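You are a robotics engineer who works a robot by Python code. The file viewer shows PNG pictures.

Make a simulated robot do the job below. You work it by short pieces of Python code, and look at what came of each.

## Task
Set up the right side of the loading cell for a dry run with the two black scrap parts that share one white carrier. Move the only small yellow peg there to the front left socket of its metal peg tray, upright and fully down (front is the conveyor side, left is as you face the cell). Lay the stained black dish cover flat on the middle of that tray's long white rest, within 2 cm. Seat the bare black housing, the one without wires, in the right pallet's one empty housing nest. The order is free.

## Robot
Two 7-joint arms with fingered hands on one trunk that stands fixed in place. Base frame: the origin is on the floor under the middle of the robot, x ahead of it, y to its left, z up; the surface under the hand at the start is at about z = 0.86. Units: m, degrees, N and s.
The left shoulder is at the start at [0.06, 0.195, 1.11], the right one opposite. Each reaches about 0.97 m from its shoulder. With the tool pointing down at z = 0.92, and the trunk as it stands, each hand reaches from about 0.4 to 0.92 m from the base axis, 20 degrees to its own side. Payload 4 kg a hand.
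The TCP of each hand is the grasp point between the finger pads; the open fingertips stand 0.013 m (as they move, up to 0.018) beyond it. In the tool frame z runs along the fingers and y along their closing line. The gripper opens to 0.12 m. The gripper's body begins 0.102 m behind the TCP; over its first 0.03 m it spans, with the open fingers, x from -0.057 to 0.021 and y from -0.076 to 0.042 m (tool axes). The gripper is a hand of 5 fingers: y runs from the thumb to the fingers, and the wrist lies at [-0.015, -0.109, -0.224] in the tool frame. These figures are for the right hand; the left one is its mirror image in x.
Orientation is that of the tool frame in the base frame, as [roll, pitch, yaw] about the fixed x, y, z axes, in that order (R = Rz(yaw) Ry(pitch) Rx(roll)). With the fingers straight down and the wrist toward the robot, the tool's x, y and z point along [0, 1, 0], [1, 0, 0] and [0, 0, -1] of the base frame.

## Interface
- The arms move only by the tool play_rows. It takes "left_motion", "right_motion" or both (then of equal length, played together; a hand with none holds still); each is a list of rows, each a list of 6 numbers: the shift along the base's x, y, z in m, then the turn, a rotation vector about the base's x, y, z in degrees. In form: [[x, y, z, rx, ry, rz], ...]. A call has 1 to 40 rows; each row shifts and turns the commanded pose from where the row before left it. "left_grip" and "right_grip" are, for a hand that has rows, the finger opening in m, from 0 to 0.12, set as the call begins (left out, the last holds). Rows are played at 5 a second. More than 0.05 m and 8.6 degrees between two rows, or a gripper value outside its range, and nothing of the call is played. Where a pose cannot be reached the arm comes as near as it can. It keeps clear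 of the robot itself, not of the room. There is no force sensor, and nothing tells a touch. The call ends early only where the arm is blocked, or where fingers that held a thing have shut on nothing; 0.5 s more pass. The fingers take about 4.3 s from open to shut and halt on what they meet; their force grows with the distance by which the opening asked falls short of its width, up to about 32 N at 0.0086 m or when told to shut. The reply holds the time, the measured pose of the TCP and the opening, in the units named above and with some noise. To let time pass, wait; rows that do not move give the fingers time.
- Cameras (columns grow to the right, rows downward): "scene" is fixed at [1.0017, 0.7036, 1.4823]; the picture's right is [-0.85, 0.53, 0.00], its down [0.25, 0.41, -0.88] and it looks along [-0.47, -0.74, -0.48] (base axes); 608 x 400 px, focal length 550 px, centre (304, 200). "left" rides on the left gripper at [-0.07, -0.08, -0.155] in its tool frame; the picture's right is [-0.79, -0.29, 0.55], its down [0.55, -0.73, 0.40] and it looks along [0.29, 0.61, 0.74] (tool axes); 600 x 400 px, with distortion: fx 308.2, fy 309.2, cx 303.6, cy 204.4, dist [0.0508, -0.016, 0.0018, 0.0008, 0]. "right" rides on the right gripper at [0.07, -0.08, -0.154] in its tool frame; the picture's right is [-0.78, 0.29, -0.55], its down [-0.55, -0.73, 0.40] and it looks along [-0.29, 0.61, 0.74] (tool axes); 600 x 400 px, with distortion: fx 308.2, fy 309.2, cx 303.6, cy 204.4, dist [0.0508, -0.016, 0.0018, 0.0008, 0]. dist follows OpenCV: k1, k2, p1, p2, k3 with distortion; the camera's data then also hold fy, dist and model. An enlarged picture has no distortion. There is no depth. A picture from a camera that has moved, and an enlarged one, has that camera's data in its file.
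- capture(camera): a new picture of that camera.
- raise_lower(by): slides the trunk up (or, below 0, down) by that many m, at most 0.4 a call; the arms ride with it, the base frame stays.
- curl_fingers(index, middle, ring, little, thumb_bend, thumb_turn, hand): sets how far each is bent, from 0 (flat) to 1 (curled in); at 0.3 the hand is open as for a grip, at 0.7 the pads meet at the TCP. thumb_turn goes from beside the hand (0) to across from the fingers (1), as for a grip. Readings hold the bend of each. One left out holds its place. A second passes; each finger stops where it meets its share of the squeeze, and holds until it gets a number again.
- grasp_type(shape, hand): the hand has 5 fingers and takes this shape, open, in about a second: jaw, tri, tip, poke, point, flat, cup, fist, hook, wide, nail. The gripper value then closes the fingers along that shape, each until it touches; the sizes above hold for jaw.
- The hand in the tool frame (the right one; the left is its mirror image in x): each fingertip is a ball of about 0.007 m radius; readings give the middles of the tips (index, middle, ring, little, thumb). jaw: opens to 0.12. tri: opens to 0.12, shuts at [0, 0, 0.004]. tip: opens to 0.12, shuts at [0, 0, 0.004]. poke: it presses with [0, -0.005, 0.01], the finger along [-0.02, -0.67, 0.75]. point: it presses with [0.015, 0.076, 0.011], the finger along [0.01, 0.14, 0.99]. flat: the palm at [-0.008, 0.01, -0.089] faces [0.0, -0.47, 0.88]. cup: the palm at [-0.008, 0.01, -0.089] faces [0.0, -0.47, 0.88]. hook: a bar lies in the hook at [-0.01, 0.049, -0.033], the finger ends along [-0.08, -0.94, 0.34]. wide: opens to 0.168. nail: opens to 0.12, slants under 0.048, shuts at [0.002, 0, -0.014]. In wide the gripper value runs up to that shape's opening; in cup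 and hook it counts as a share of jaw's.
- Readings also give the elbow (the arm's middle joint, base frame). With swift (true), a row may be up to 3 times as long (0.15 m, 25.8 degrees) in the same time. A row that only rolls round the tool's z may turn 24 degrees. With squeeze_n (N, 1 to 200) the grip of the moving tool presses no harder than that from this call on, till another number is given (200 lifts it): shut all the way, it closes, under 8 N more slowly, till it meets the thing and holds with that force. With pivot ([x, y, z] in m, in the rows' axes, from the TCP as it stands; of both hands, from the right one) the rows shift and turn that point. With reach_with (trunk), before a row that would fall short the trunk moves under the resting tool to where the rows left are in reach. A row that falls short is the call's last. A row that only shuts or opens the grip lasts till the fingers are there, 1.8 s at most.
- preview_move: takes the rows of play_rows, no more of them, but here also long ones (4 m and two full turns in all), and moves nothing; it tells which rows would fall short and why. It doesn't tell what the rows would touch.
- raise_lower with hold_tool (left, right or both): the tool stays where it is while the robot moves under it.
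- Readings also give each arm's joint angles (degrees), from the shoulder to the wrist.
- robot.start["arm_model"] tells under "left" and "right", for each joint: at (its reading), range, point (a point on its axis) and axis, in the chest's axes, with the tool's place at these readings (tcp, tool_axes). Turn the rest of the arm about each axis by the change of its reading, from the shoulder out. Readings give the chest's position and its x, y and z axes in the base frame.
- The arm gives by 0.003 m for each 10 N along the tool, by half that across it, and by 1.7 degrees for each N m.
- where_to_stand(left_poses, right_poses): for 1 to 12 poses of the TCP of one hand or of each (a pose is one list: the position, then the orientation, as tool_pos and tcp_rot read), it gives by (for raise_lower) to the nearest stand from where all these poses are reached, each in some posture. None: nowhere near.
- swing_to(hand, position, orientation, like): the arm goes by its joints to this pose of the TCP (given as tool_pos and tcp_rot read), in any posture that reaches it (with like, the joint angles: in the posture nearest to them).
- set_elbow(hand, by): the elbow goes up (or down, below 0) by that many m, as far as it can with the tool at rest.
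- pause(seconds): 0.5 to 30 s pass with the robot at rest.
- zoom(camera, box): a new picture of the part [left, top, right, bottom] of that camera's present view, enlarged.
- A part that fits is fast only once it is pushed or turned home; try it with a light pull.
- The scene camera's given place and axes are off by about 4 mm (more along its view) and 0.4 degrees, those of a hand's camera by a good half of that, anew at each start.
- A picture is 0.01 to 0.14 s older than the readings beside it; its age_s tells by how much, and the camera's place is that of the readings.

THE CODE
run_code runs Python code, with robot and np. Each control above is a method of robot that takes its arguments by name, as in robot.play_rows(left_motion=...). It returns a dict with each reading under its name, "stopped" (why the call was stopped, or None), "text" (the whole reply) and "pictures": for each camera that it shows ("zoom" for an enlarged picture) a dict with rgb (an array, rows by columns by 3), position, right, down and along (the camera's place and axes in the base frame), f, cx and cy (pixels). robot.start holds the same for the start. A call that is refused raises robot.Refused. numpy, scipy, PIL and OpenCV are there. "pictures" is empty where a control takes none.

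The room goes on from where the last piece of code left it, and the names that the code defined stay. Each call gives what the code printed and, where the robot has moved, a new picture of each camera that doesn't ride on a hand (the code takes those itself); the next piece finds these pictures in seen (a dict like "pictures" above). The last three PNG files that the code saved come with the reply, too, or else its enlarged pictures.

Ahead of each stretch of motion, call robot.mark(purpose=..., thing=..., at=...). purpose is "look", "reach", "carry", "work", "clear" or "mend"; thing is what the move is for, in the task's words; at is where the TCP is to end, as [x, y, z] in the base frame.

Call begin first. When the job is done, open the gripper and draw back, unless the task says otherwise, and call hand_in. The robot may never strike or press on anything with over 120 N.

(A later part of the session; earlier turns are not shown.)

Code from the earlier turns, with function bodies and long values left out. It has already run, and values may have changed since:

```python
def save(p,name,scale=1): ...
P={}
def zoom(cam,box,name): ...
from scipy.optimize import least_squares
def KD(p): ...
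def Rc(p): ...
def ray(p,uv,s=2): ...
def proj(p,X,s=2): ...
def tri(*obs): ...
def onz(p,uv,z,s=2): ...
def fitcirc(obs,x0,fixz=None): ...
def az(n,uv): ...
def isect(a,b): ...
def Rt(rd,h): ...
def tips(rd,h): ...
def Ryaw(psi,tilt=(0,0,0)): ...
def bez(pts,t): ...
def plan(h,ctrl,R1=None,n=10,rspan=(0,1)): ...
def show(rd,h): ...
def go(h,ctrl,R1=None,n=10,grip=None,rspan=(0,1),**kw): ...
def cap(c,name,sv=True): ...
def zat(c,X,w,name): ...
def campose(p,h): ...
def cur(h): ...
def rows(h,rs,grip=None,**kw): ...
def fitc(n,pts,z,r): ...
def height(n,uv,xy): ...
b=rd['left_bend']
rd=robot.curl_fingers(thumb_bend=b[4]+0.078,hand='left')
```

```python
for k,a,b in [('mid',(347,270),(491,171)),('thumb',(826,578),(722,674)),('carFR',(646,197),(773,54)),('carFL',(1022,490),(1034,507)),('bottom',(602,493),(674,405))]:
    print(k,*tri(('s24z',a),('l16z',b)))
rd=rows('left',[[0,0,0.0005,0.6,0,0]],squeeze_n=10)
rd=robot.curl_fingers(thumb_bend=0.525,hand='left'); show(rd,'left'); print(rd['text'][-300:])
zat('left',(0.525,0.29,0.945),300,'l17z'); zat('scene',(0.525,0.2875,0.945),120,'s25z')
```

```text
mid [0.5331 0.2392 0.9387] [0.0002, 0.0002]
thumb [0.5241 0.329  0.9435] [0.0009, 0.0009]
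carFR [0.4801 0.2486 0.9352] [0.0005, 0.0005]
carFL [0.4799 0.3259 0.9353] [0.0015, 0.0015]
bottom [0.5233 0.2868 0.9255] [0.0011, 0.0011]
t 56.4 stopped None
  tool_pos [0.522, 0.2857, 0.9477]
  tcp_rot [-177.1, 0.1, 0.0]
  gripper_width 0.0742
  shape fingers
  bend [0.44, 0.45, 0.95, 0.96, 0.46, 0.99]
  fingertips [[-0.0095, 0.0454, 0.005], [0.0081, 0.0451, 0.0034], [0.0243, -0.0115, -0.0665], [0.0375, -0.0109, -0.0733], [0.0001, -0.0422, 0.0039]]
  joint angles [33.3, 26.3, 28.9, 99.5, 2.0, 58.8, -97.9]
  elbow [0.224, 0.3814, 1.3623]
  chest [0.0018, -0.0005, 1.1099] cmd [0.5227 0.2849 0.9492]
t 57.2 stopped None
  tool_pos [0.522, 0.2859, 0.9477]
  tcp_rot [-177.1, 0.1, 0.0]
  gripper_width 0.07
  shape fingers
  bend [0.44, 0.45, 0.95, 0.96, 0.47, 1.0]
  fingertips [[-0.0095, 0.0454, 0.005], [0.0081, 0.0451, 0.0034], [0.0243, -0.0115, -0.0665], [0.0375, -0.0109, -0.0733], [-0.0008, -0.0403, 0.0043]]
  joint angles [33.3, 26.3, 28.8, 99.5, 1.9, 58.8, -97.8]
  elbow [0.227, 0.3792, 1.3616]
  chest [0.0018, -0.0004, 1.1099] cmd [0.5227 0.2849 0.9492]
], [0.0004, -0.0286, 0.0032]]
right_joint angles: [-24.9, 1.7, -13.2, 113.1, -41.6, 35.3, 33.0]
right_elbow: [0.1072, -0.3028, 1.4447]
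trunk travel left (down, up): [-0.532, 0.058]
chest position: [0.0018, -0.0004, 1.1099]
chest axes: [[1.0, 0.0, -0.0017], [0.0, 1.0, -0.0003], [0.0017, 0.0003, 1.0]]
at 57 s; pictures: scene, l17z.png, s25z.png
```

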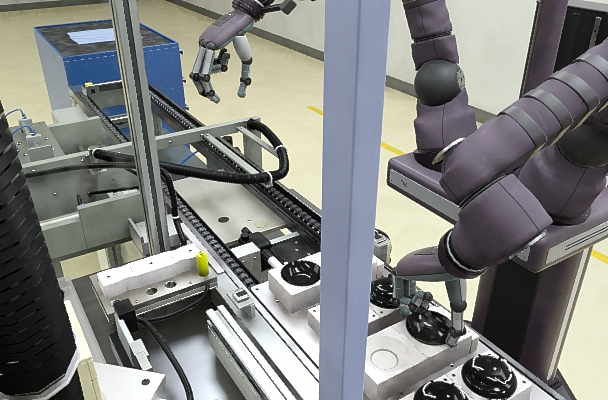

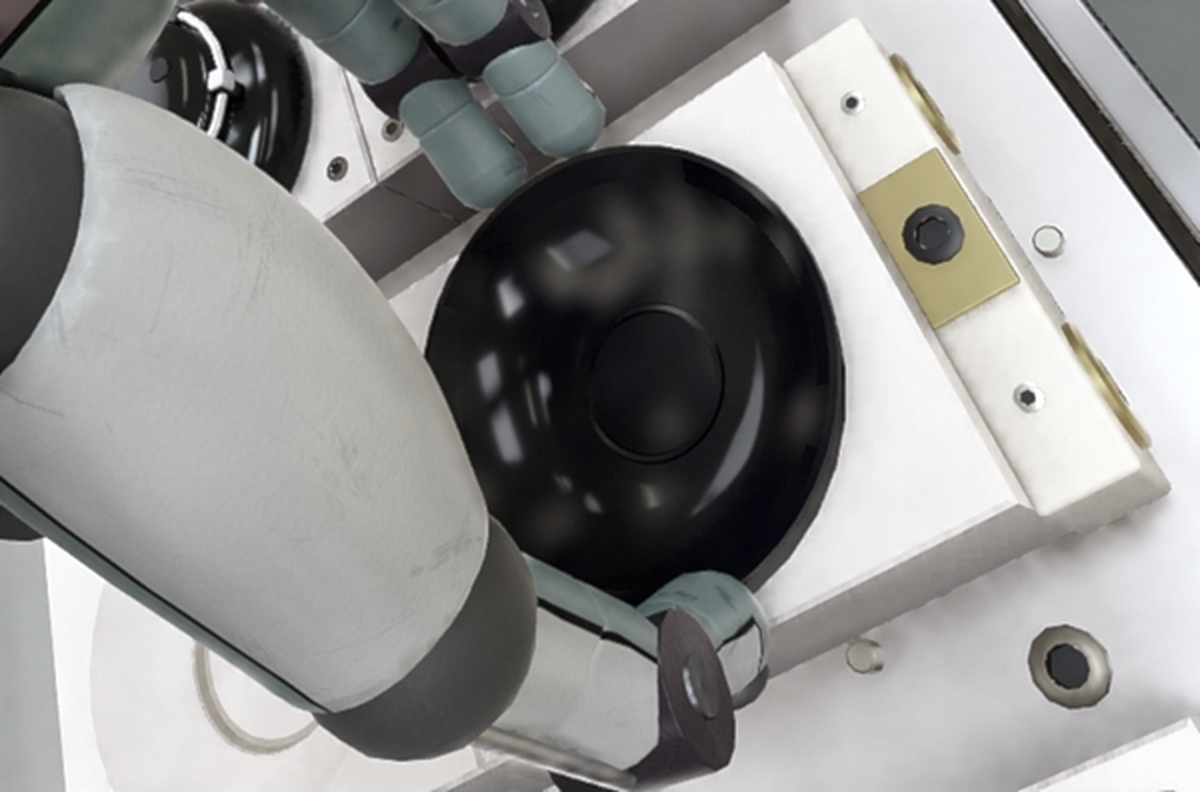

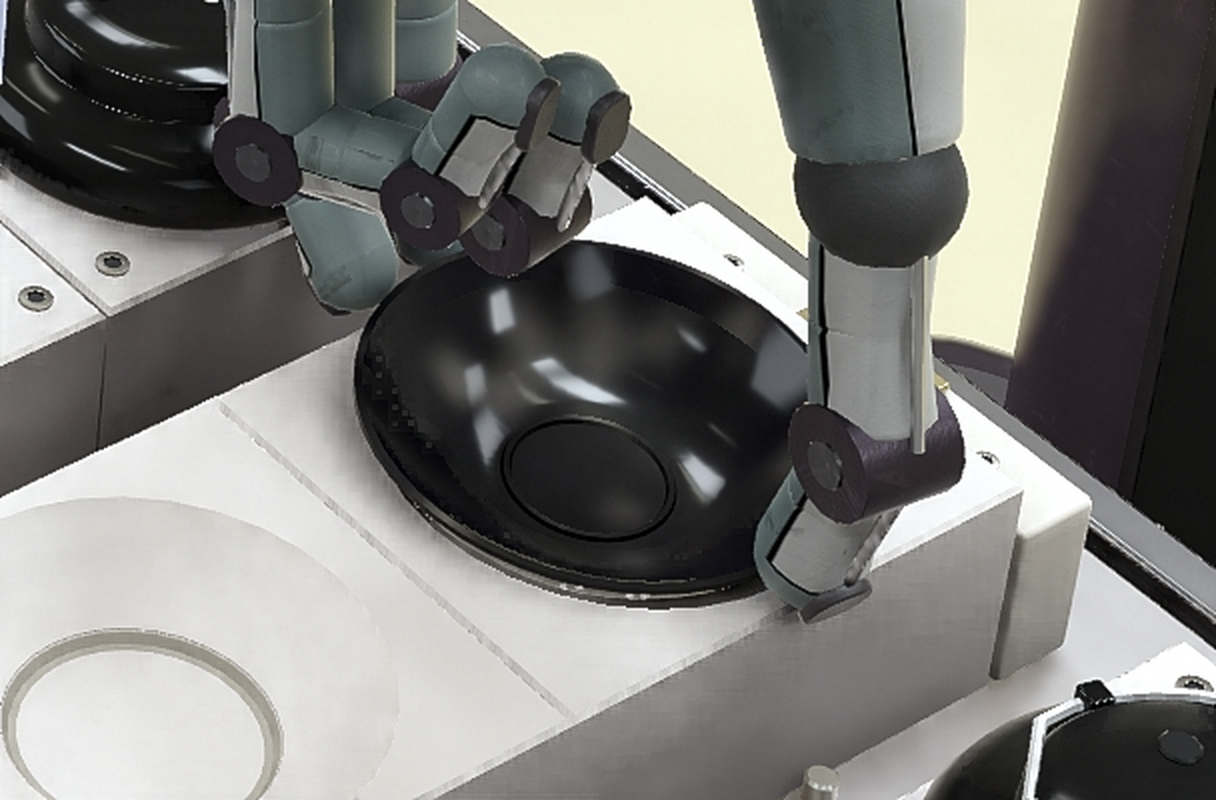

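```python
def fit3(obs,x0,r=None):
    def res(x):
        n=np.array([x[3],x[4],1.]);n/=np.linalg.norm(n);out=[]
        for nm,pts in obs:
            for uv in pts:
                o,d=ray(nm,uv);X=o+d*((x[:3]-o)@n)/(d@n);out.append(np.linalg.norm(X-x[:3])-x[5])
        if r: out.append(10*(x[5]-r))
        return out
    s=least_squares(res,list(x0)+[0,0,0.0355]);return s.x,np.abs(s.fun).max()
# register each hand picture to the scene picture by fixed carrier points
def reg(name,pairs):
    p=P[name]; A=np.zeros((3,3));b=np.zeros(3)
    for X,uv in pairs:
        o,d=ray(p,uv);M=np.eye(3)-np.outer(d,d);A+=M;b+=M@(np.array(X)-o)
    t=np.linalg.solve(A,b); q=dict(p); q['position']=np.array(p['position'])+t; P[name+'r']=q; return t
ZT=0.9372
CFR=onz('s25z',(646,197),ZT);CFL=onz('s25z',(1022,490),ZT-0.0005);CSC=onz('s25z',(36,297),ZT-0.0078)
print(CFR,CFL,CSC)
print(reg('l17z',[(CFR,(765,52)),(CFL,(1024,503)),(CSC,(337,168))]))
print(reg('l13z',[(CFR,(767,48)),(CFL,(1018,490)),(CSC,(352,172))]))
s13=[(367,400),(380,345),(425,296),(650,272),(730,296),(800,338),(420,500),(500,555),(600,585),(700,590),(780,570)]
d13=[(438,365),(460,295),(505,230),(570,181),(660,158),(730,172),(790,217),(830,290),(845,370),(832,465),(790,550),(735,603),(660,630)]
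print('rest',fit3([('s21z',s13[:6]),('l13zr',d13)],(0.524,0.287,0.941)))
s17=[(355,375),(368,322),(410,277),(620,243),(700,265),(760,295),(800,330)]
d17=[(426,350),(448,280),(495,212),(560,163),(640,145),(710,159),(770,203),(815,280),(832,365),(820,455),(785,530),(745,577)]
print('now',fit3([('s25z',s17),('l17zr',d17)],(0.524,0.287,0.941)))
for k,a,b in [('mid',(351,266),(484,166)),('thumb',(810,548),(700,637)),('bottom',(588,479),(655,383))]:
    print(k,*tri(('s25z',a),('l17zr',b)))
print('bottom rest',tri(('s21z',(605,496)),('l13zr',(665,400))))
print(robot.preview_move(left_motion=[[0]*6])['text'])
zat('left',(0.524,0.25,0.943),105,'l17a'); zat('scene',(0.531,0.25,0.942),75,'s25a'); zat('scene',(0.524,0.32,0.942),75,'s25b')
```

```text
[0.4818 0.2496 0.9372] [0.4815 0.3253 0.9367] [0.5693 0.2113 0.9294]
[ 0.0019 -0.0016 -0.0025]
[ 0.002  -0.0026 -0.0023]
rest (array([0.5246, 0.2875, 0.9406, 0.0082, 0.0167, 0.0353]), np.float64(0.0007399475808628972))
now (array([0.5249, 0.2845, 0.9426, 0.0324, 0.0239, 0.0352]), np.float64(0.00028516478788572636))
mid [0.5332 0.2398 0.9402] [0.0005, 0.0005]
thumb [0.5243 0.3242 0.9463] [0.0003, 0.0003]
bottom [0.5243 0.2836 0.9273] [0.0, 0.0]
bottom rest (array([0.5243, 0.2872, 0.9267]), [0.0001, 0.0001])
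every row is in reach
left fingertips at the last pose, as now bent (base frame): [[0.514, 0.241, 0.941], [0.531, 0.241, 0.942], [0.547, 0.293, 1.015], [0.56, 0.293, 1.022], [0.522, 0.326, 0.947]]
at 57 s; pictures: scene, l17a.png, s25a.png, s25b.png
```

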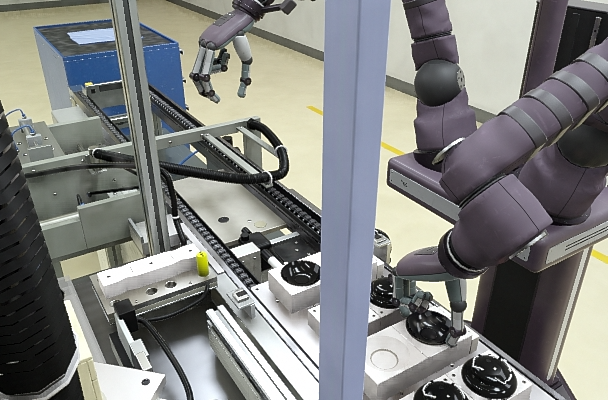

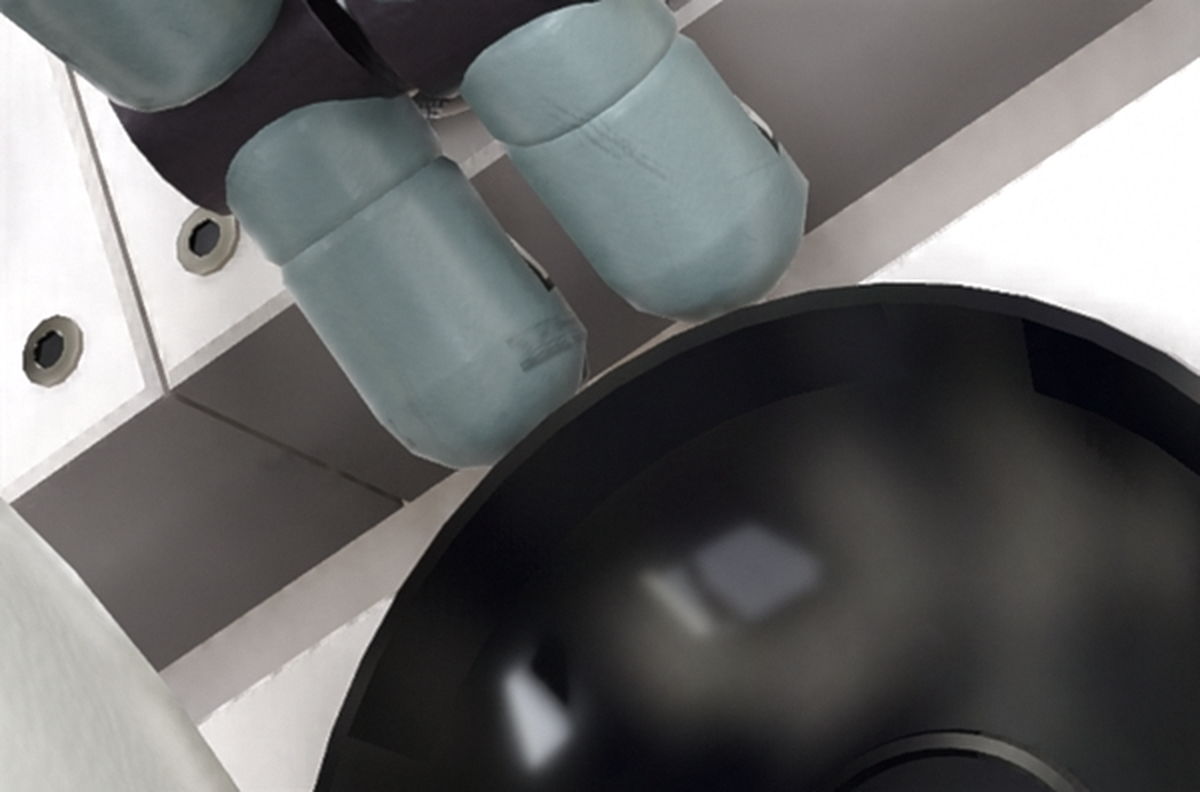

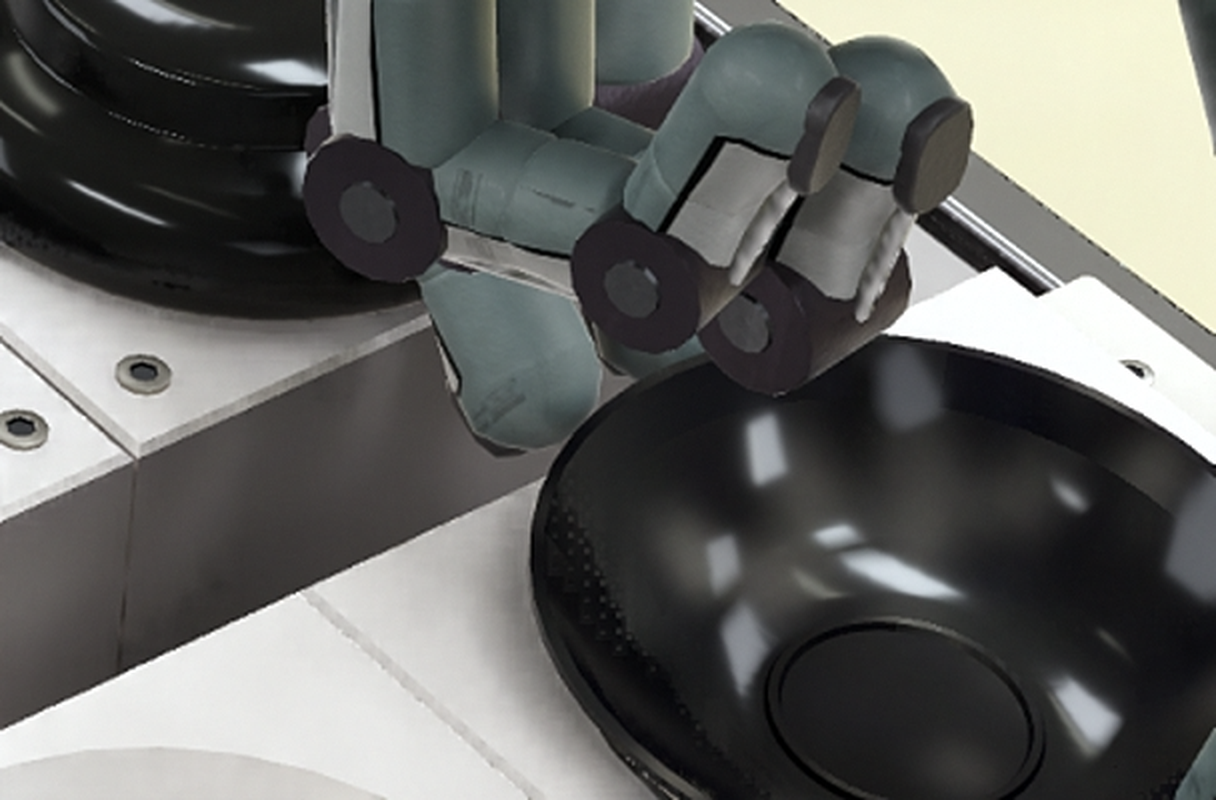

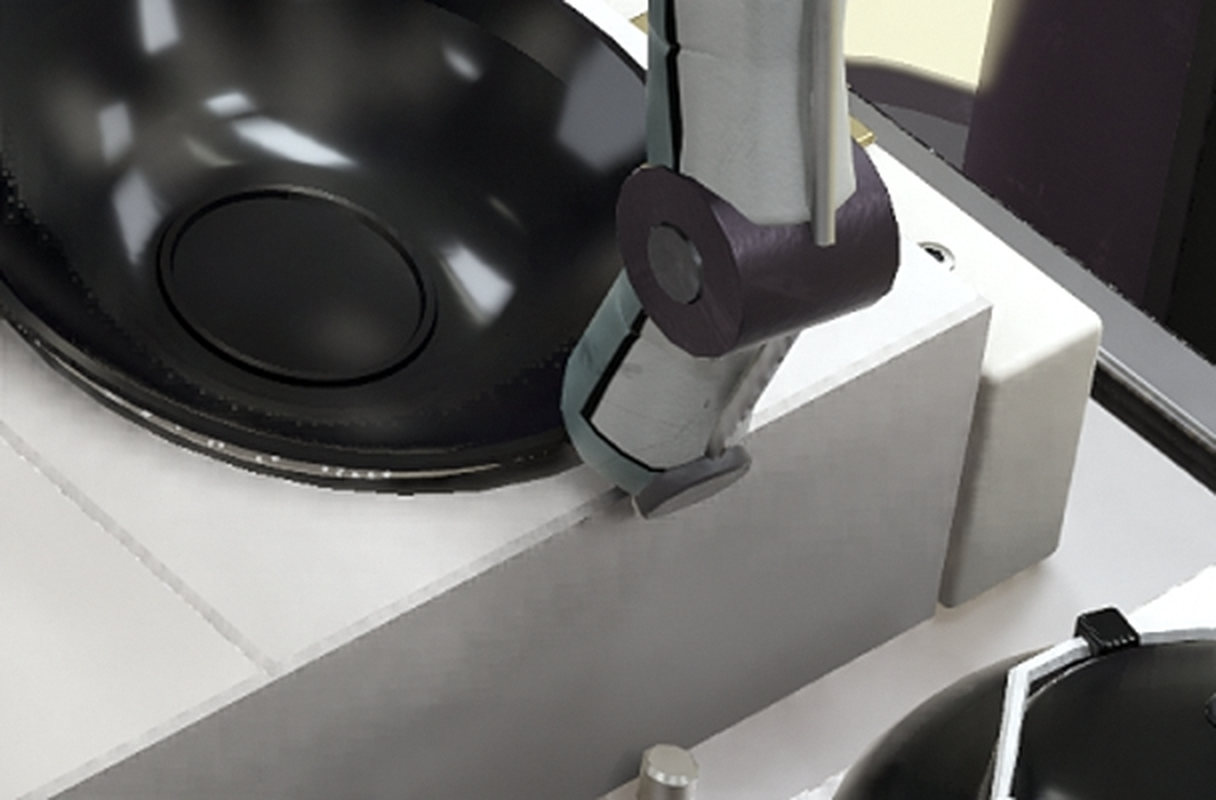

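```python
rd=robot.curl_fingers(index=0.472,middle=0.472,hand='left'); show(rd,'left')
zat('left',(0.525,0.29,0.945),300,'l18z'); zat('scene',(0.525,0.2875,0.945),120,'s26z')
```

```text
t 58.6 stopped None
  tool_pos [0.5221, 0.2853, 0.9478]
  tcp_rot [-177.1, 0.1, 0.1]
  gripper_width 0.0649
  shape fingers
  bend [0.47, 0.47, 0.95, 0.96, 0.49, 0.99]
  fingertips [[-0.007, 0.0407, 0.0055], [0.0105, 0.0403, 0.0043], [0.0243, -0.0115, -0.0665], [0.0375, -0.0109, -0.0733], [-0.0012, -0.0389, 0.0047]]
  joint angles [33.3, 26.3, 28.9, 99.5, 2.0, 58.8, -97.8]
  elbow [0.227, 0.3792, 1.3616]
  chest [0.0018, -0.0006, 1.1099] cmd [0.5227 0.2849 0.9492]
at 59 s; pictures: scene, l18z.png, s26z.png
```

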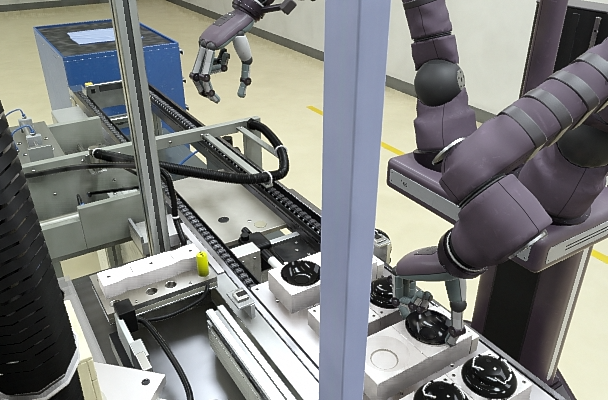

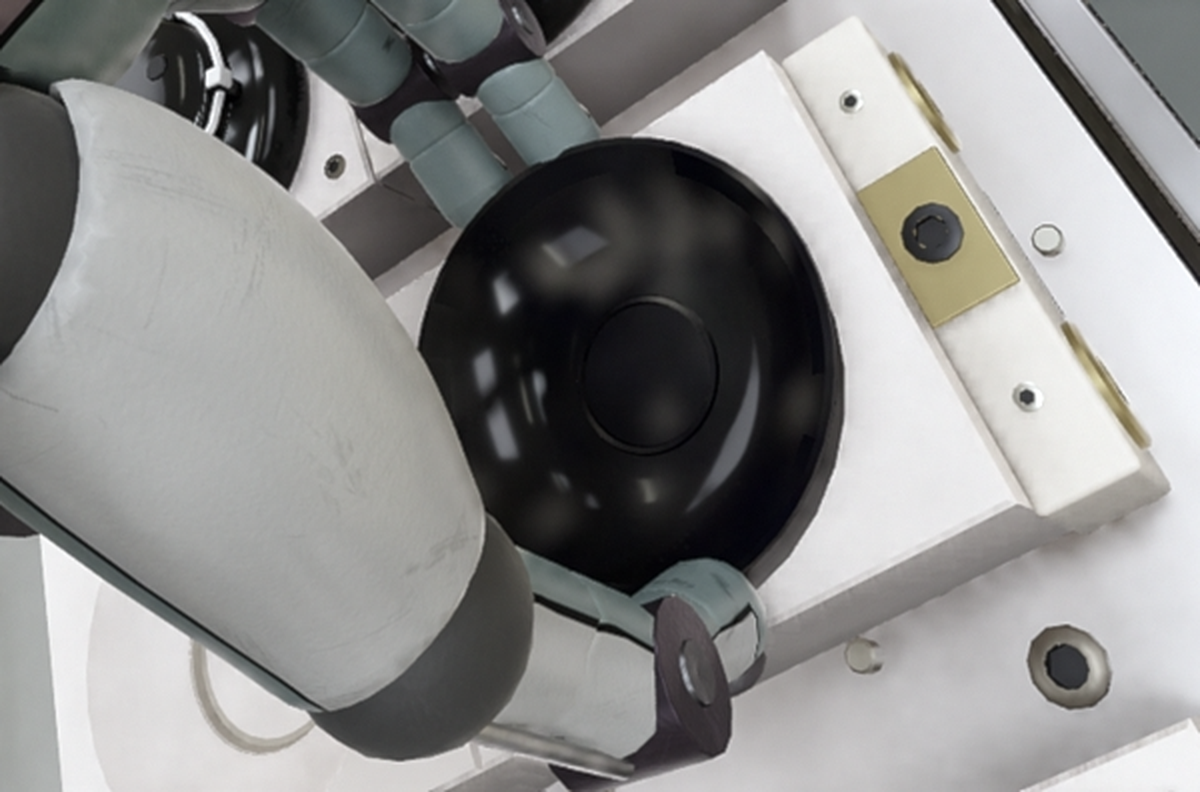

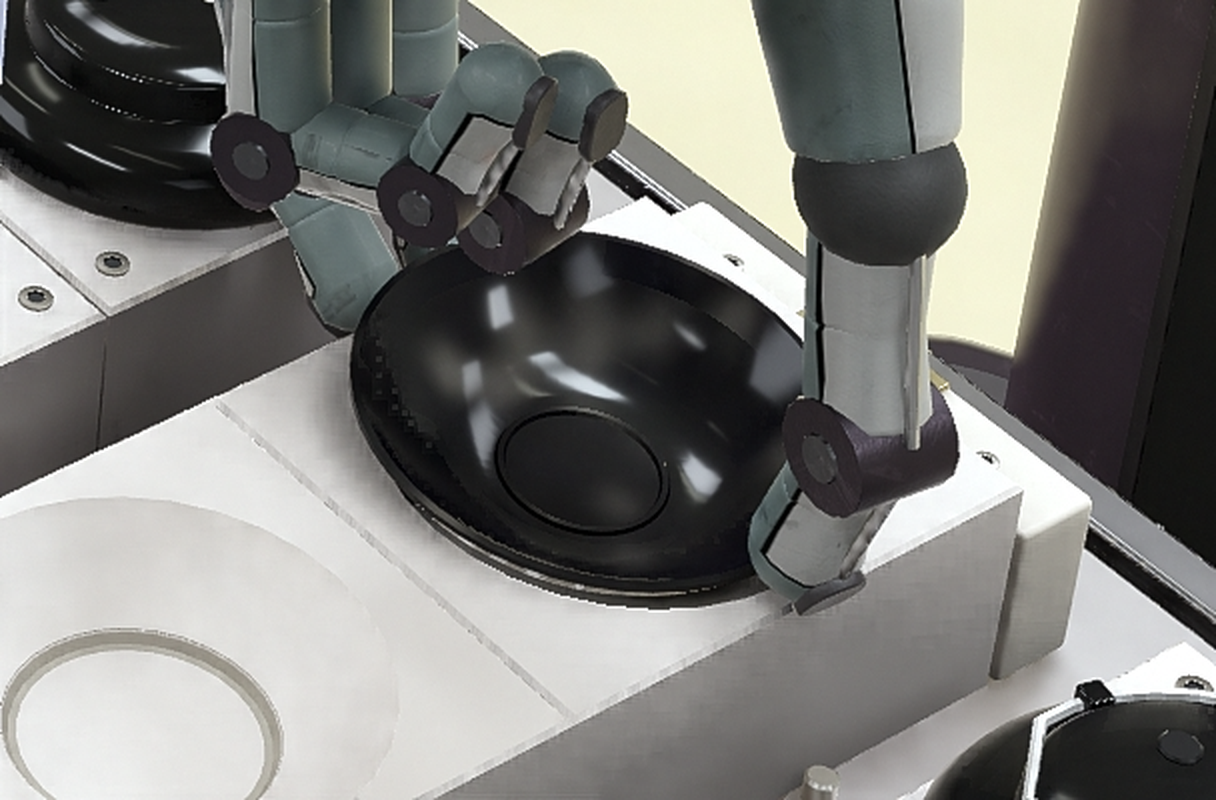

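```python
rd=robot.curl_fingers(thumb_bend=0.44,hand='left'); show(rd,'left')
zat('scene',(0.525,0.2875,0.945),120,'s27z')
path=np.array([(-43,2.3),(-42.3,4.2),(-41.2,6.0),(-39.8,7.4),(-38,8.2),(-36.2,8.4),(-34.5,8.4)])/1000
dp=np.diff(path,axis=0); rx=[0,-0.8,-1.5,-1.8,-1.7,-1.2]
rd=rows('left',[[0,d[0],d[1],r,0,0] for d,r in zip(dp,rx)],pivot=[0,-0.0402,-0.007])
zat('left',(0.525,0.295,0.945),300,'l19z'); zat('scene',(0.525,0.2875,0.945),120,'s28z')
```

```text
t 60.0 stopped None
  tool_pos [0.522, 0.2855, 0.9479]
  tcp_rot [-177.1, 0.1, 0.1]
  gripper_width 0.073
  shape fingers
  bend [0.47, 0.47, 0.95, 0.96, 0.45, 0.99]
  fingertips [[-0.006, 0.0423, 0.0052], [0.0104, 0.0423, 0.0052], [0.0243, -0.0115, -0.0665], [0.0375, -0.0109, -0.0733], [-0.0002, -0.0459, 0.0034]]
  joint angles [33.3, 26.3, 28.9, 99.5, 2.0, 58.8, -97.8]
  elbow [0.227, 0.3792, 1.3616]
  chest [0.0018, -0.0006, 1.1099] cmd [0.5227 0.2849 0.9492]
t 61.6 stopped None
  tool_pos [0.5236, 0.2954, 0.9498]
  tcp_rot [175.9, -0.2, 0.0]
  gripper_width 0.0734
  shape fingers
  bend [0.47, 0.47, 0.95, 0.96, 0.44, 0.99]
  fingertips [[-0.006, 0.0423, 0.0052], [0.0104, 0.0409, 0.0038], [0.0243, -0.0115, -0.0665], [0.0375, -0.0109, -0.0733], [0.0, -0.0475, 0.0036]]
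  joint angles [38.4, 28.4, 30.7, 95.4, 7.4, 63.6, -104.0]
  elbow [0.2271, 0.3941, 1.3511]
  chest [0.0019, -0.0002, 1.1099] cmd [0.5227 0.2934 0.9553]
at 62 s; pictures: scene, s27z.png, l19z.png, s28z.png
```

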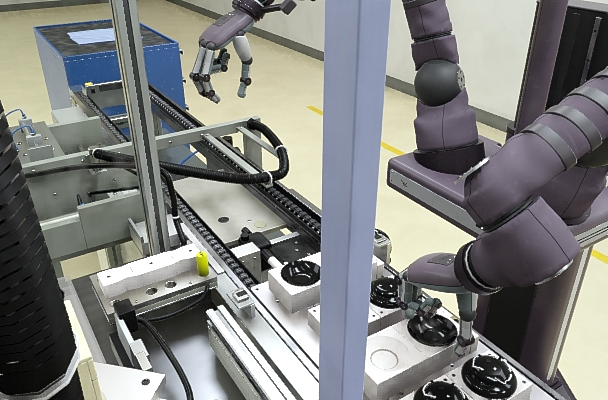

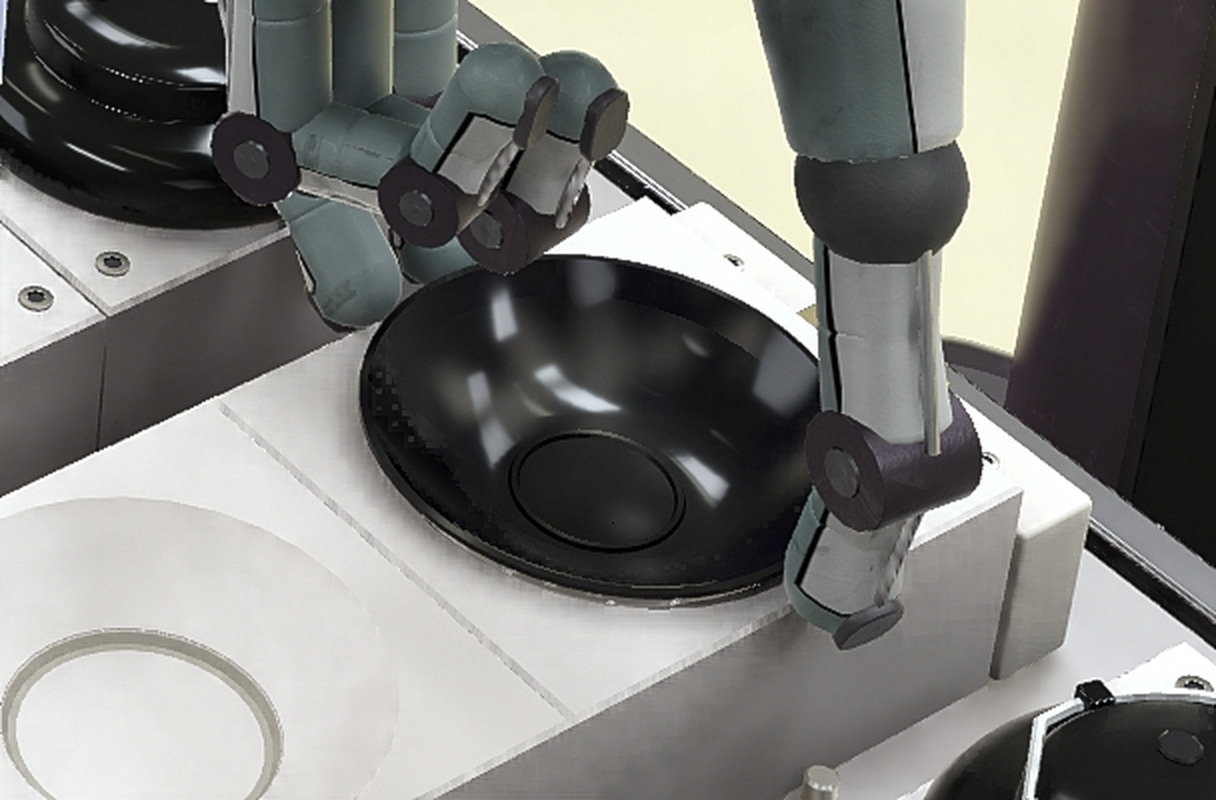

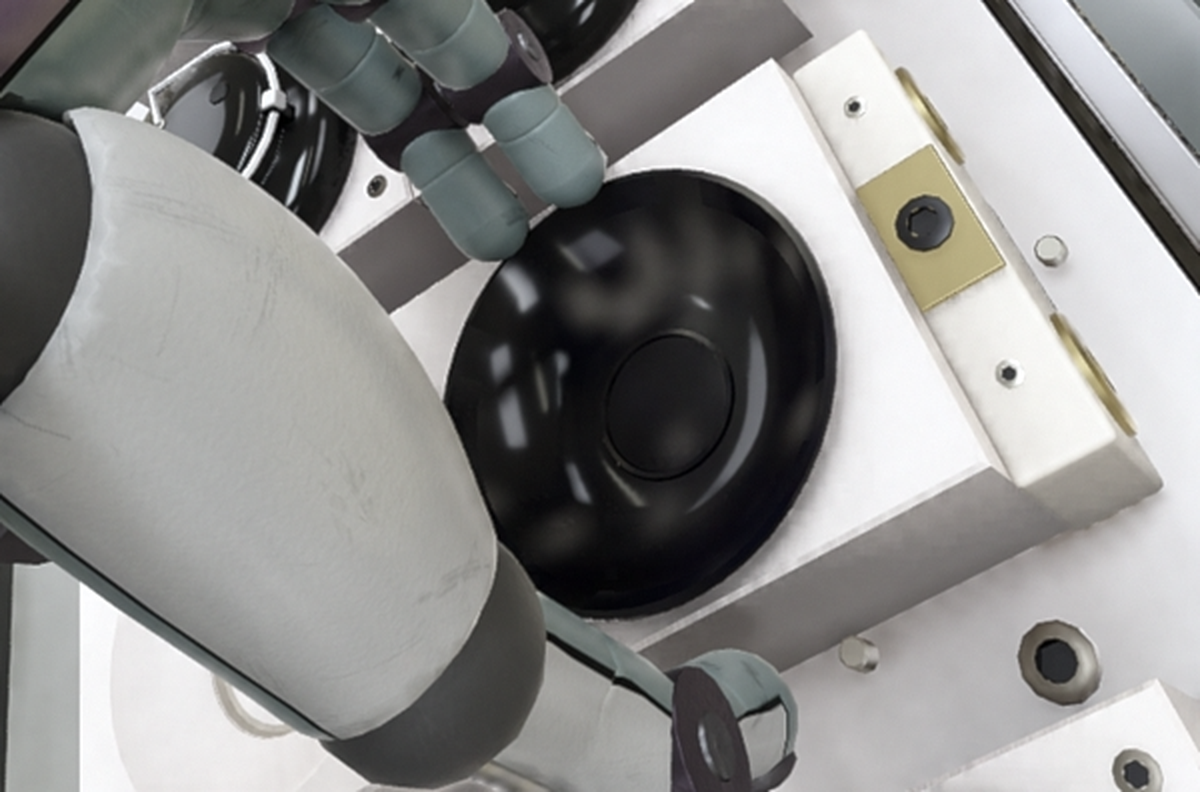

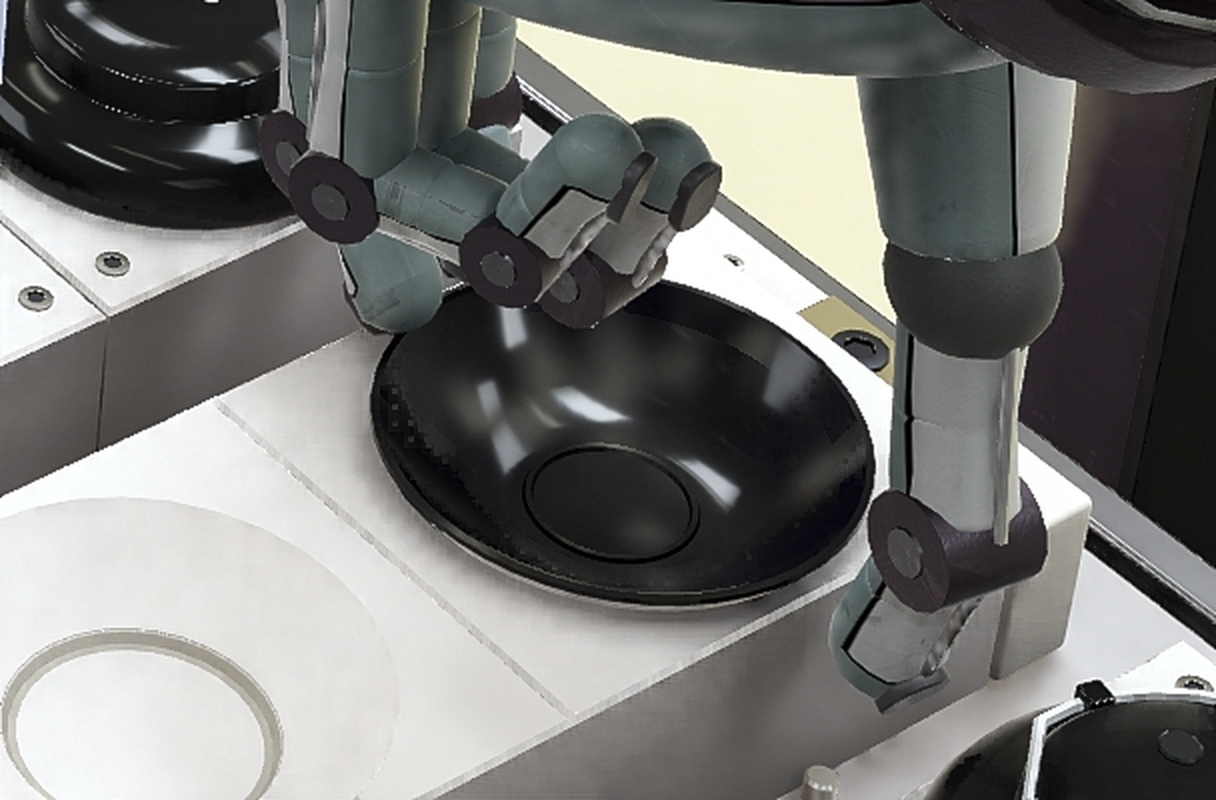

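```python
YC=0.2875
def rel(X): return np.round((np.array(X)-[0.5245,YC,ZT])*1000,1)
print(reg('l19z',[(CFR,(773,58)),(CFL,(992,464)),(CSC,(377,185))]))
for k,a,b in [('mid',(396,287),(488,220)),('thumb',(886,636),(728,716)),('bottom',(610,503),(669,404))]:
    X,e=tri(('s28z',a),('l19zr',b)); print(k,rel(X),e)
print('idx',rel(onz('l19zr',(563,166),0.9455)))
s19=[(371,405),(383,352),(440,296),(700,288),(770,320),(830,368),(865,420),(875,470)]
d19=[(445,405),(465,325),(510,252),(610,180),(670,169),(730,178),(785,220),(822,285),(836,360),(823,450),(785,530),(730,585),(660,614),(600,618)]
x,e=fit3([('s28z',s19),('l19zr',d19)],(0.524,0.287,0.941)); print(rel(x[:3]),x[3:],e)
print(reg('l18z',[(CFR,(763,50)),(CFL,(1023,501)),(CSC,(335,167))]))
s18=[(350,370),(362,315),(402,270),(610,235),(690,256),(755,290),(800,330)]
d18=[(419,345),(440,272),(487,205),(555,156),(632,137),(703,151),(763,195),(808,270),(826,355),(815,445),(780,520),(742,566)]
x,e=fit3([('s26z',s18),('l18zr',d18)],(0.524,0.287,0.941)); print('earlier',rel(x[:3]),x[3:],e)
for k,a,b in [('mid',(357,288),(476,190)),('thumb',(804,541),(696,624)),('bottom',(583,471),(650,375))]:
    X,e=tri(('s26z',a),('l18zr',b)); print(k,rel(X),e)
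```

```text
[ 0.0029 -0.0028 -0.0024]
mid [ 11.9 -34.8   9.6] [0.0003, 0.0003]
thumb [ 0.3 52.3  5.6] [0.0001, 0.0001]
bottom [  0.2   1.3 -10.5] [0.0002, 0.0002]
idx [ -4.1 -36.9   8.3]
[0.4 1.5 3.3] [0.0165 0.0199 0.0353] 0.0008667495789432614
[ 0.0018 -0.0013 -0.0022]
earlier [ 0.5 -4.   5.9] [0.0284 0.0362 0.0352] 0.00027631762508117247
mid [ 11.3 -43.6   3.2] [0.0007, 0.0007]
thumb [-0.5 35.3  9.1] [0.0003, 0.0003]
bottom [-0.2 -5.  -9.4] [0.0001, 0.0001]
at 62 s; pictures: none, as the robot has not moved
```

```python
rd=rows('left',[[-0.001,-0.002,-0.0006,-0.4,0,0],[-0.0005,-0.0005,-0.0009,-0.4,0,0],[0,0.0008,0,0,0,0],[0,0.0014,0,0,0,0],[0,0.0015,0,0,0,0],[0,0.0012,0,0,0,0]],pivot=[0,-0.042,-0.002])
zat('left',(0.525,0.295,0.945),300,'l20z'); zat('scene',(0.525,0.2875,0.945),120,'s29z')
```

```text
t 63.3 stopped None
  tool_pos [0.5213, 0.2965, 0.9475]
  tcp_rot [174.8, -0.2, 0.0]
  gripper_width 0.0739
  shape fingers
  bend [0.46, 0.47, 0.95, 0.96, 0.44, 0.99]
  fingertips [[-0.006, 0.0423, 0.0052], [0.0095, 0.0412, 0.0046], [0.0243, -0.0115, -0.0665], [0.0375, -0.0109, -0.0733], [0.0, -0.0475, 0.0036]]
  joint angles [39.2, 28.9, 30.9, 95.0, 8.2, 64.0, -105.0]
  elbow [0.2255, 0.3989, 1.3473]
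  chest [0.0016, -0.0005, 1.11] cmd [0.5212 0.2958 0.9538]
at 63 s; pictures: scene, l20z.png, s29z.png
```

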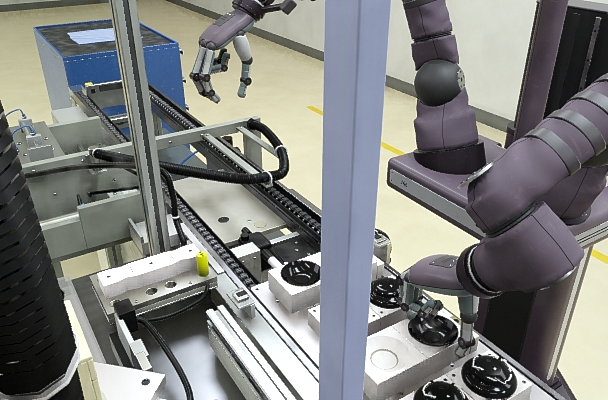

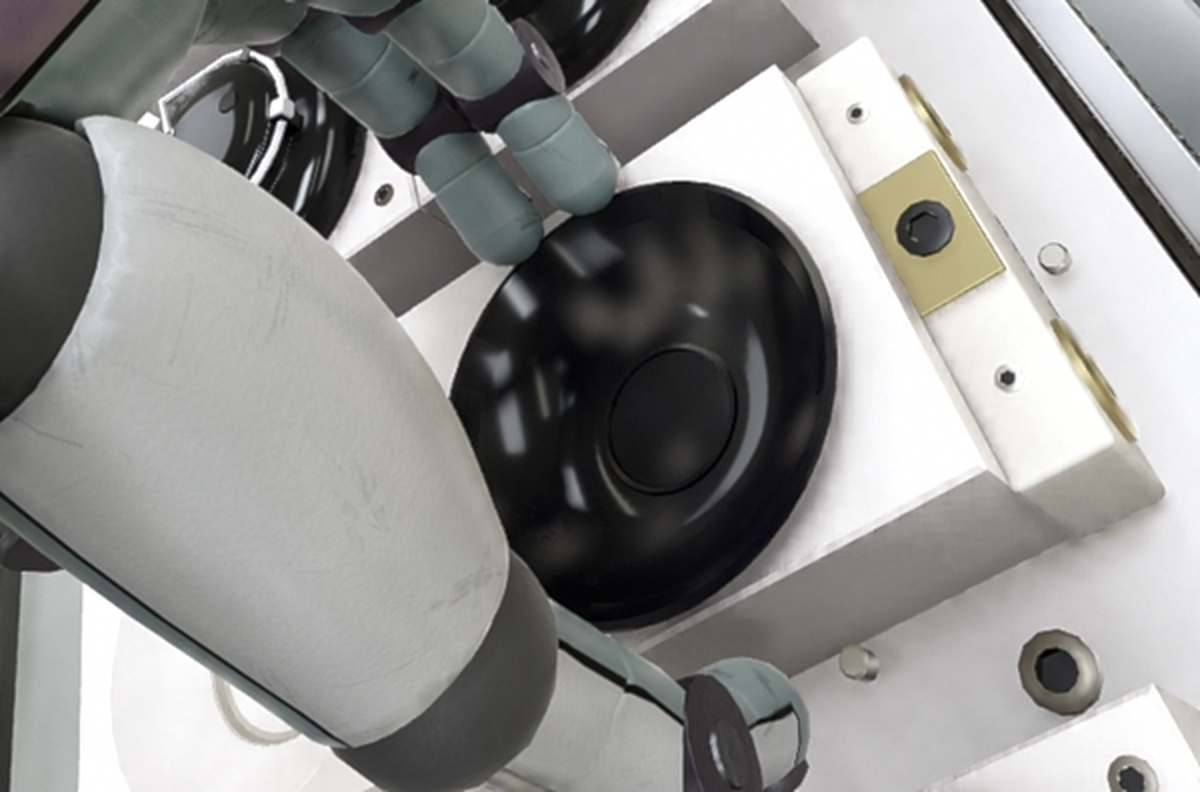

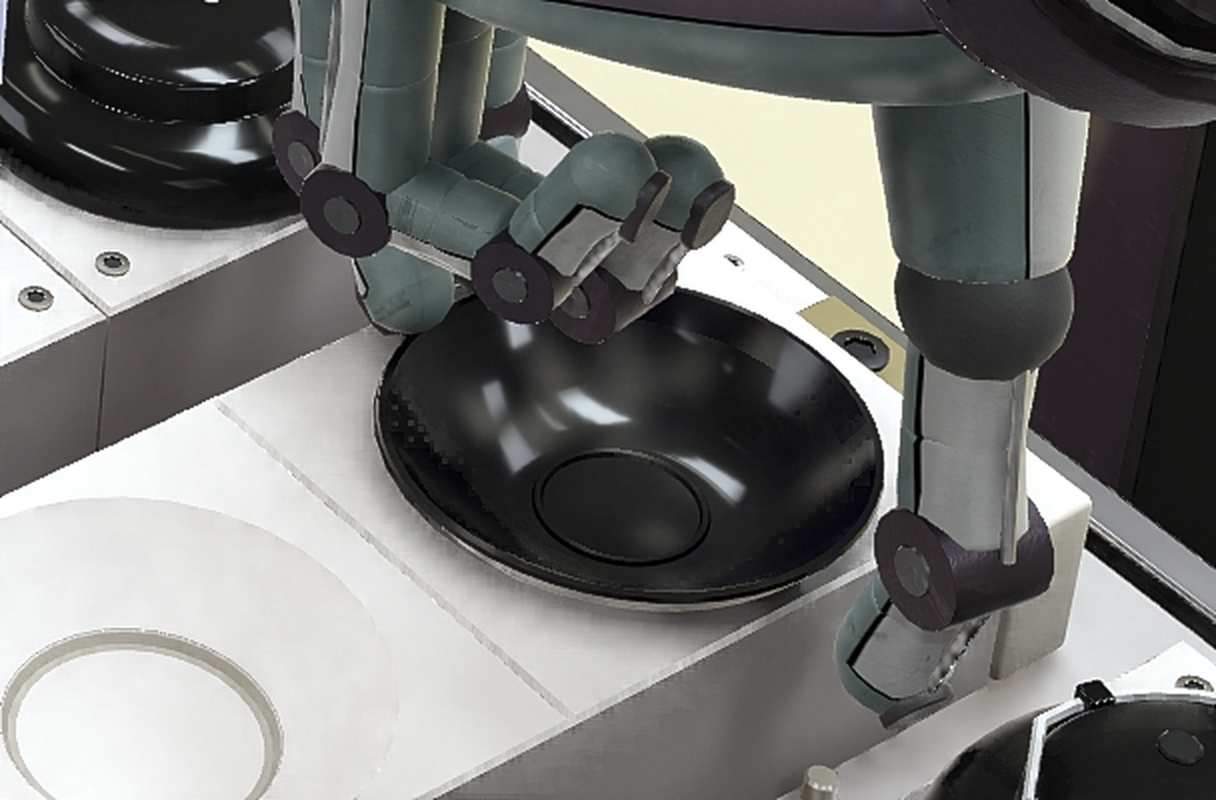

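```python
print(reg('l20z',[(CFR,(778,63)),(CFL,(990,470)),(CSC,(384,194))]))
for k,a,b in [('mid',(406,290),(503,225)),('thumb',(891,653),(740,724)),('bottom',(620,507),(672,419))]:
    X,e=tri(('s29z',a),('l20zr',b)); print(k,rel(X),e)
print('idx',rel(onz('l20zr',(578,174),0.9447)))
s20=[(379,415),(392,362),(445,310),(720,299),(780,328),(840,376),(874,424),(884,470)]
d20=[(452,400),(474,332),(520,262),(620,192),(680,181),(735,191),(788,230),(824,295),(836,370),(822,460),(783,540),(725,595),(660,622),(610,627)]
x,e=fit3([('s29z',s20),('l20zr',d20)],(0.524,0.287,0.941)); print(rel(x[:3]),x[3:],e)
```

```text
[ 0.0029 -0.0034 -0.002 ]
mid [ 10.1 -34.4   8.5] [0.0003, 0.0003]
thumb [-0.6 52.6  2.6] [0.0004, 0.0004]
bottom [ 0.1  3.1 -9.9] [0.0002, 0.0002]
idx [ -5.8 -35.7   7.5]
[0.1 2.7 3.8] [ 0.0074 -0.0139  0.035 ] 0.001079980374998131
at 63 s; pictures: none, as the robot has not moved
```

```python
rd=rows('left',[[0,0.0007,-0.0004,0,0,0],[0,0.0008,-0.0001,0,0,0]],squeeze_n=8)
rd=robot.curl_fingers(thumb_bend=0.5,hand='left'); show(rd,'left')
zat('left',(0.525,0.295,0.945),300,'l21z'); zat('scene',(0.525,0.2875,0.945),120,'s30z')
```

```text
t 64.0 stopped None
  tool_pos [0.5233, 0.2978, 0.9482]
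  tcp_rot [174.8, -0.1, 0.1]
  gripper_width 0.0727
  shape fingers
  bend [0.47, 0.47, 0.95, 0.96, 0.44, 0.99]
  fingertips [[-0.0081, 0.0407, 0.0058], [0.0103, 0.041, 0.0051], [0.0243, -0.0115, -0.0665], [0.0375, -0.0109, -0.0733], [0.0, -0.0475, 0.0036]]
  joint angles [39.3, 28.9, 30.9, 94.9, 8.2, 64.1, -105.0]
  elbow [0.2255, 0.3989, 1.3473]
  chest [0.0017, -0.0005, 1.1099] cmd [0.5212 0.2973 0.9533]
t 65.0 stopped None
  tool_pos [0.5232, 0.298, 0.9482]
  tcp_rot [174.8, -0.1, 0.1]
  gripper_width 0.0653
  shape fingers
  bend [0.47, 0.47, 0.95, 0.96, 0.48, 1.0]
  fingertips [[-0.0081, 0.0407, 0.0058], [0.0103, 0.041, 0.0051], [0.0243, -0.0115, -0.0665], [0.0375, -0.0109, -0.0733], [-0.0009, -0.0392, 0.0045]]
  joint angles [39.3, 28.9, 30.9, 95.0, 8.2, 64.1, -105.0]
  elbow [0.2255, 0.3989, 1.3473]
  chest [0.0017, -0.0005, 1.1099] cmd [0.5212 0.2973 0.9533]
at 65 s; pictures: scene, l21z.png, s30z.png
```

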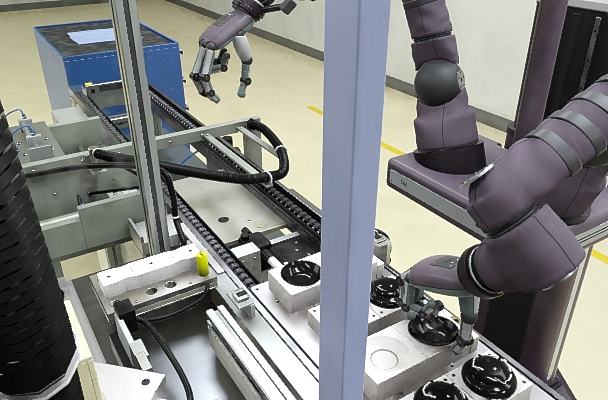

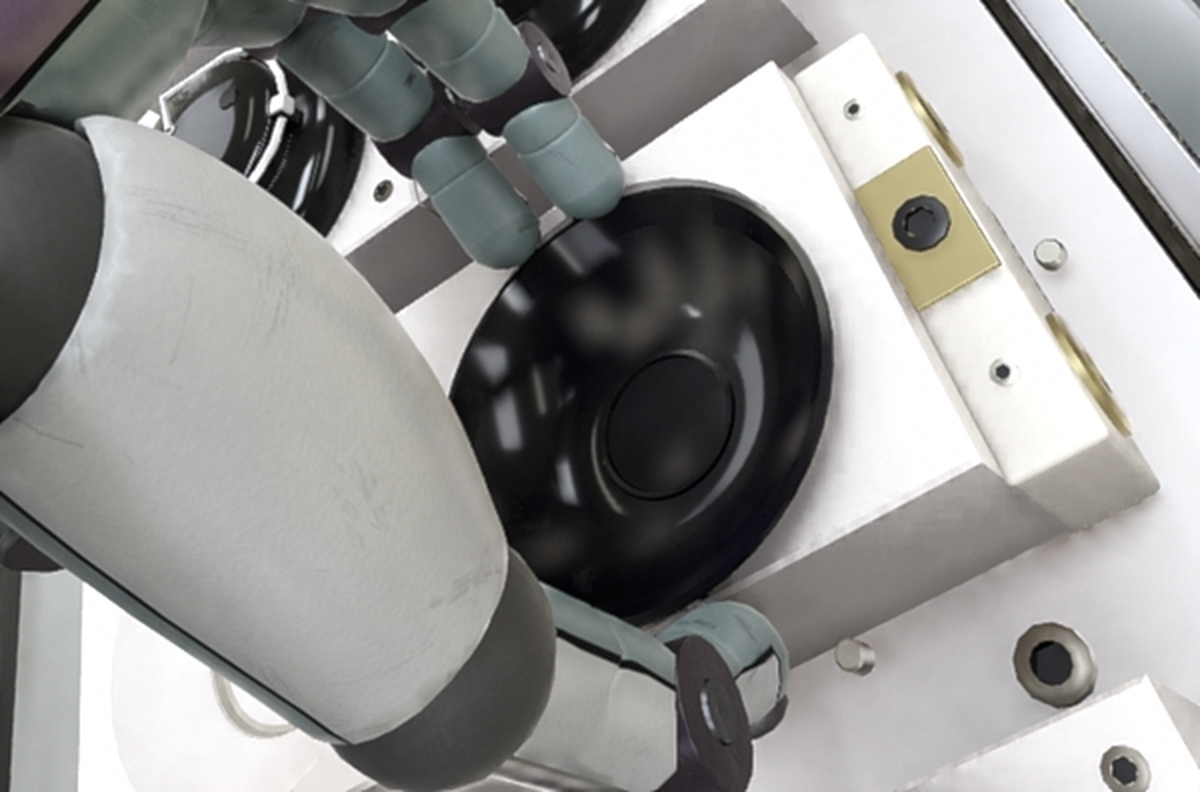

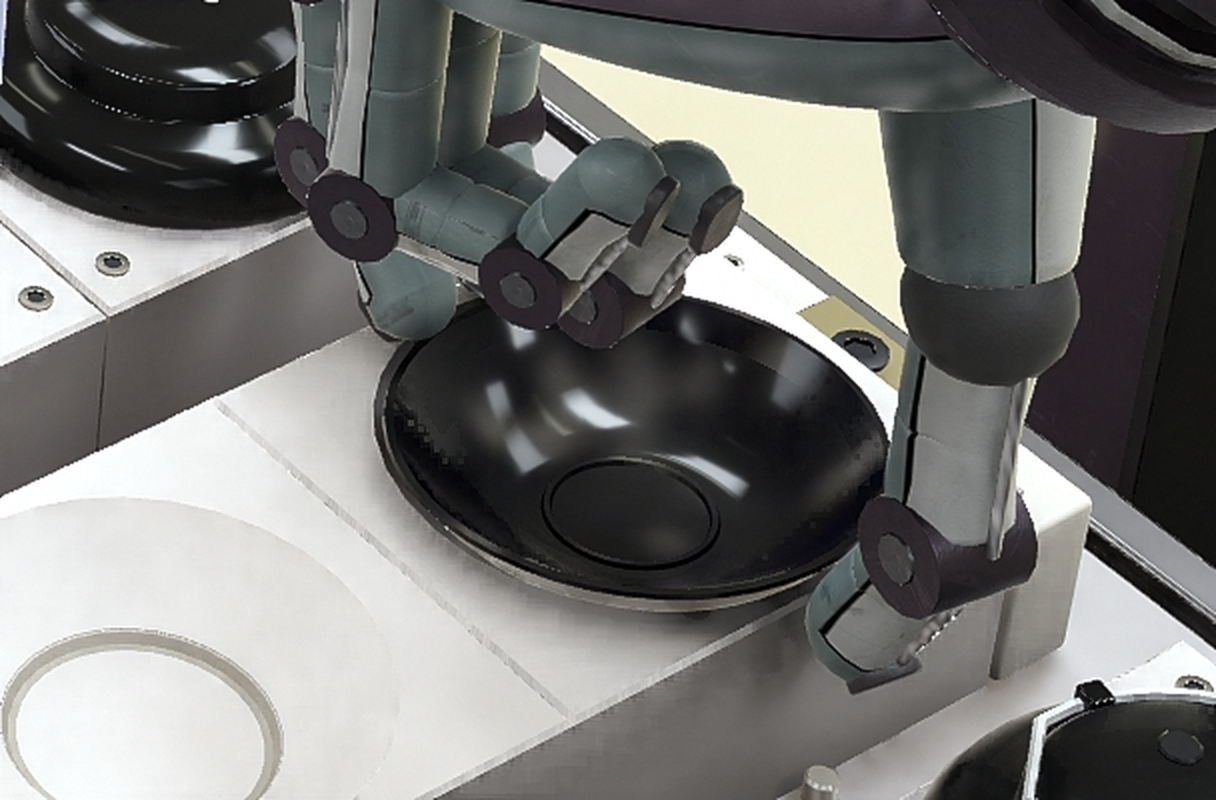

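```python
print(reg('l21z',[(CFR,(774,61)),(CFL,(984,464)),(CSC,(382,190))]))
for k,a,b in [('mid',(409,296),(499,229)),('thumb',(861,620),(722,668)),('bottom',(630,512),(669,425))]:
    X,e=tri(('s30z',a),('l21zr',b)); print(k,rel(X),e)
print('idx',rel(onz('l21zr',(585,178),0.9445)))
s21=[(386,420),(398,368),(450,316),(740,310),(795,340),(850,390),(880,435)]
d21=[(452,405),(476,335),(522,266),(625,194),(680,185),(732,195),(783,233),(819,298),(831,372),(817,460),(778,540),(720,595),(660,623)]
x,e=fit3([('s30z',s21),('l21zr',d21)],(0.524,0.287,0.941)); print(rel(x[:3]),x[3:],e)
zat('left',(0.524,0.326,0.942),105,'l21a'); zat('scene',(0.535,0.30,0.942),90,'s30a')
```

```text
[ 0.0027 -0.0028 -0.0026]
mid [ 10.7 -33.1   8.5] [0.0003, 0.0003]
thumb [-1.3 46.6  3.1] [0.0001, 0.0001]
bottom [ 0.2  5.2 -9.2] [0.0002, 0.0002]
idx [ -7.  -33.1   7.3]
[0.5 4.  3.4] [ 0.0261 -0.0176  0.0349] 0.0006897142812055529
at 65 s; pictures: l21a.png, s30a.png
```

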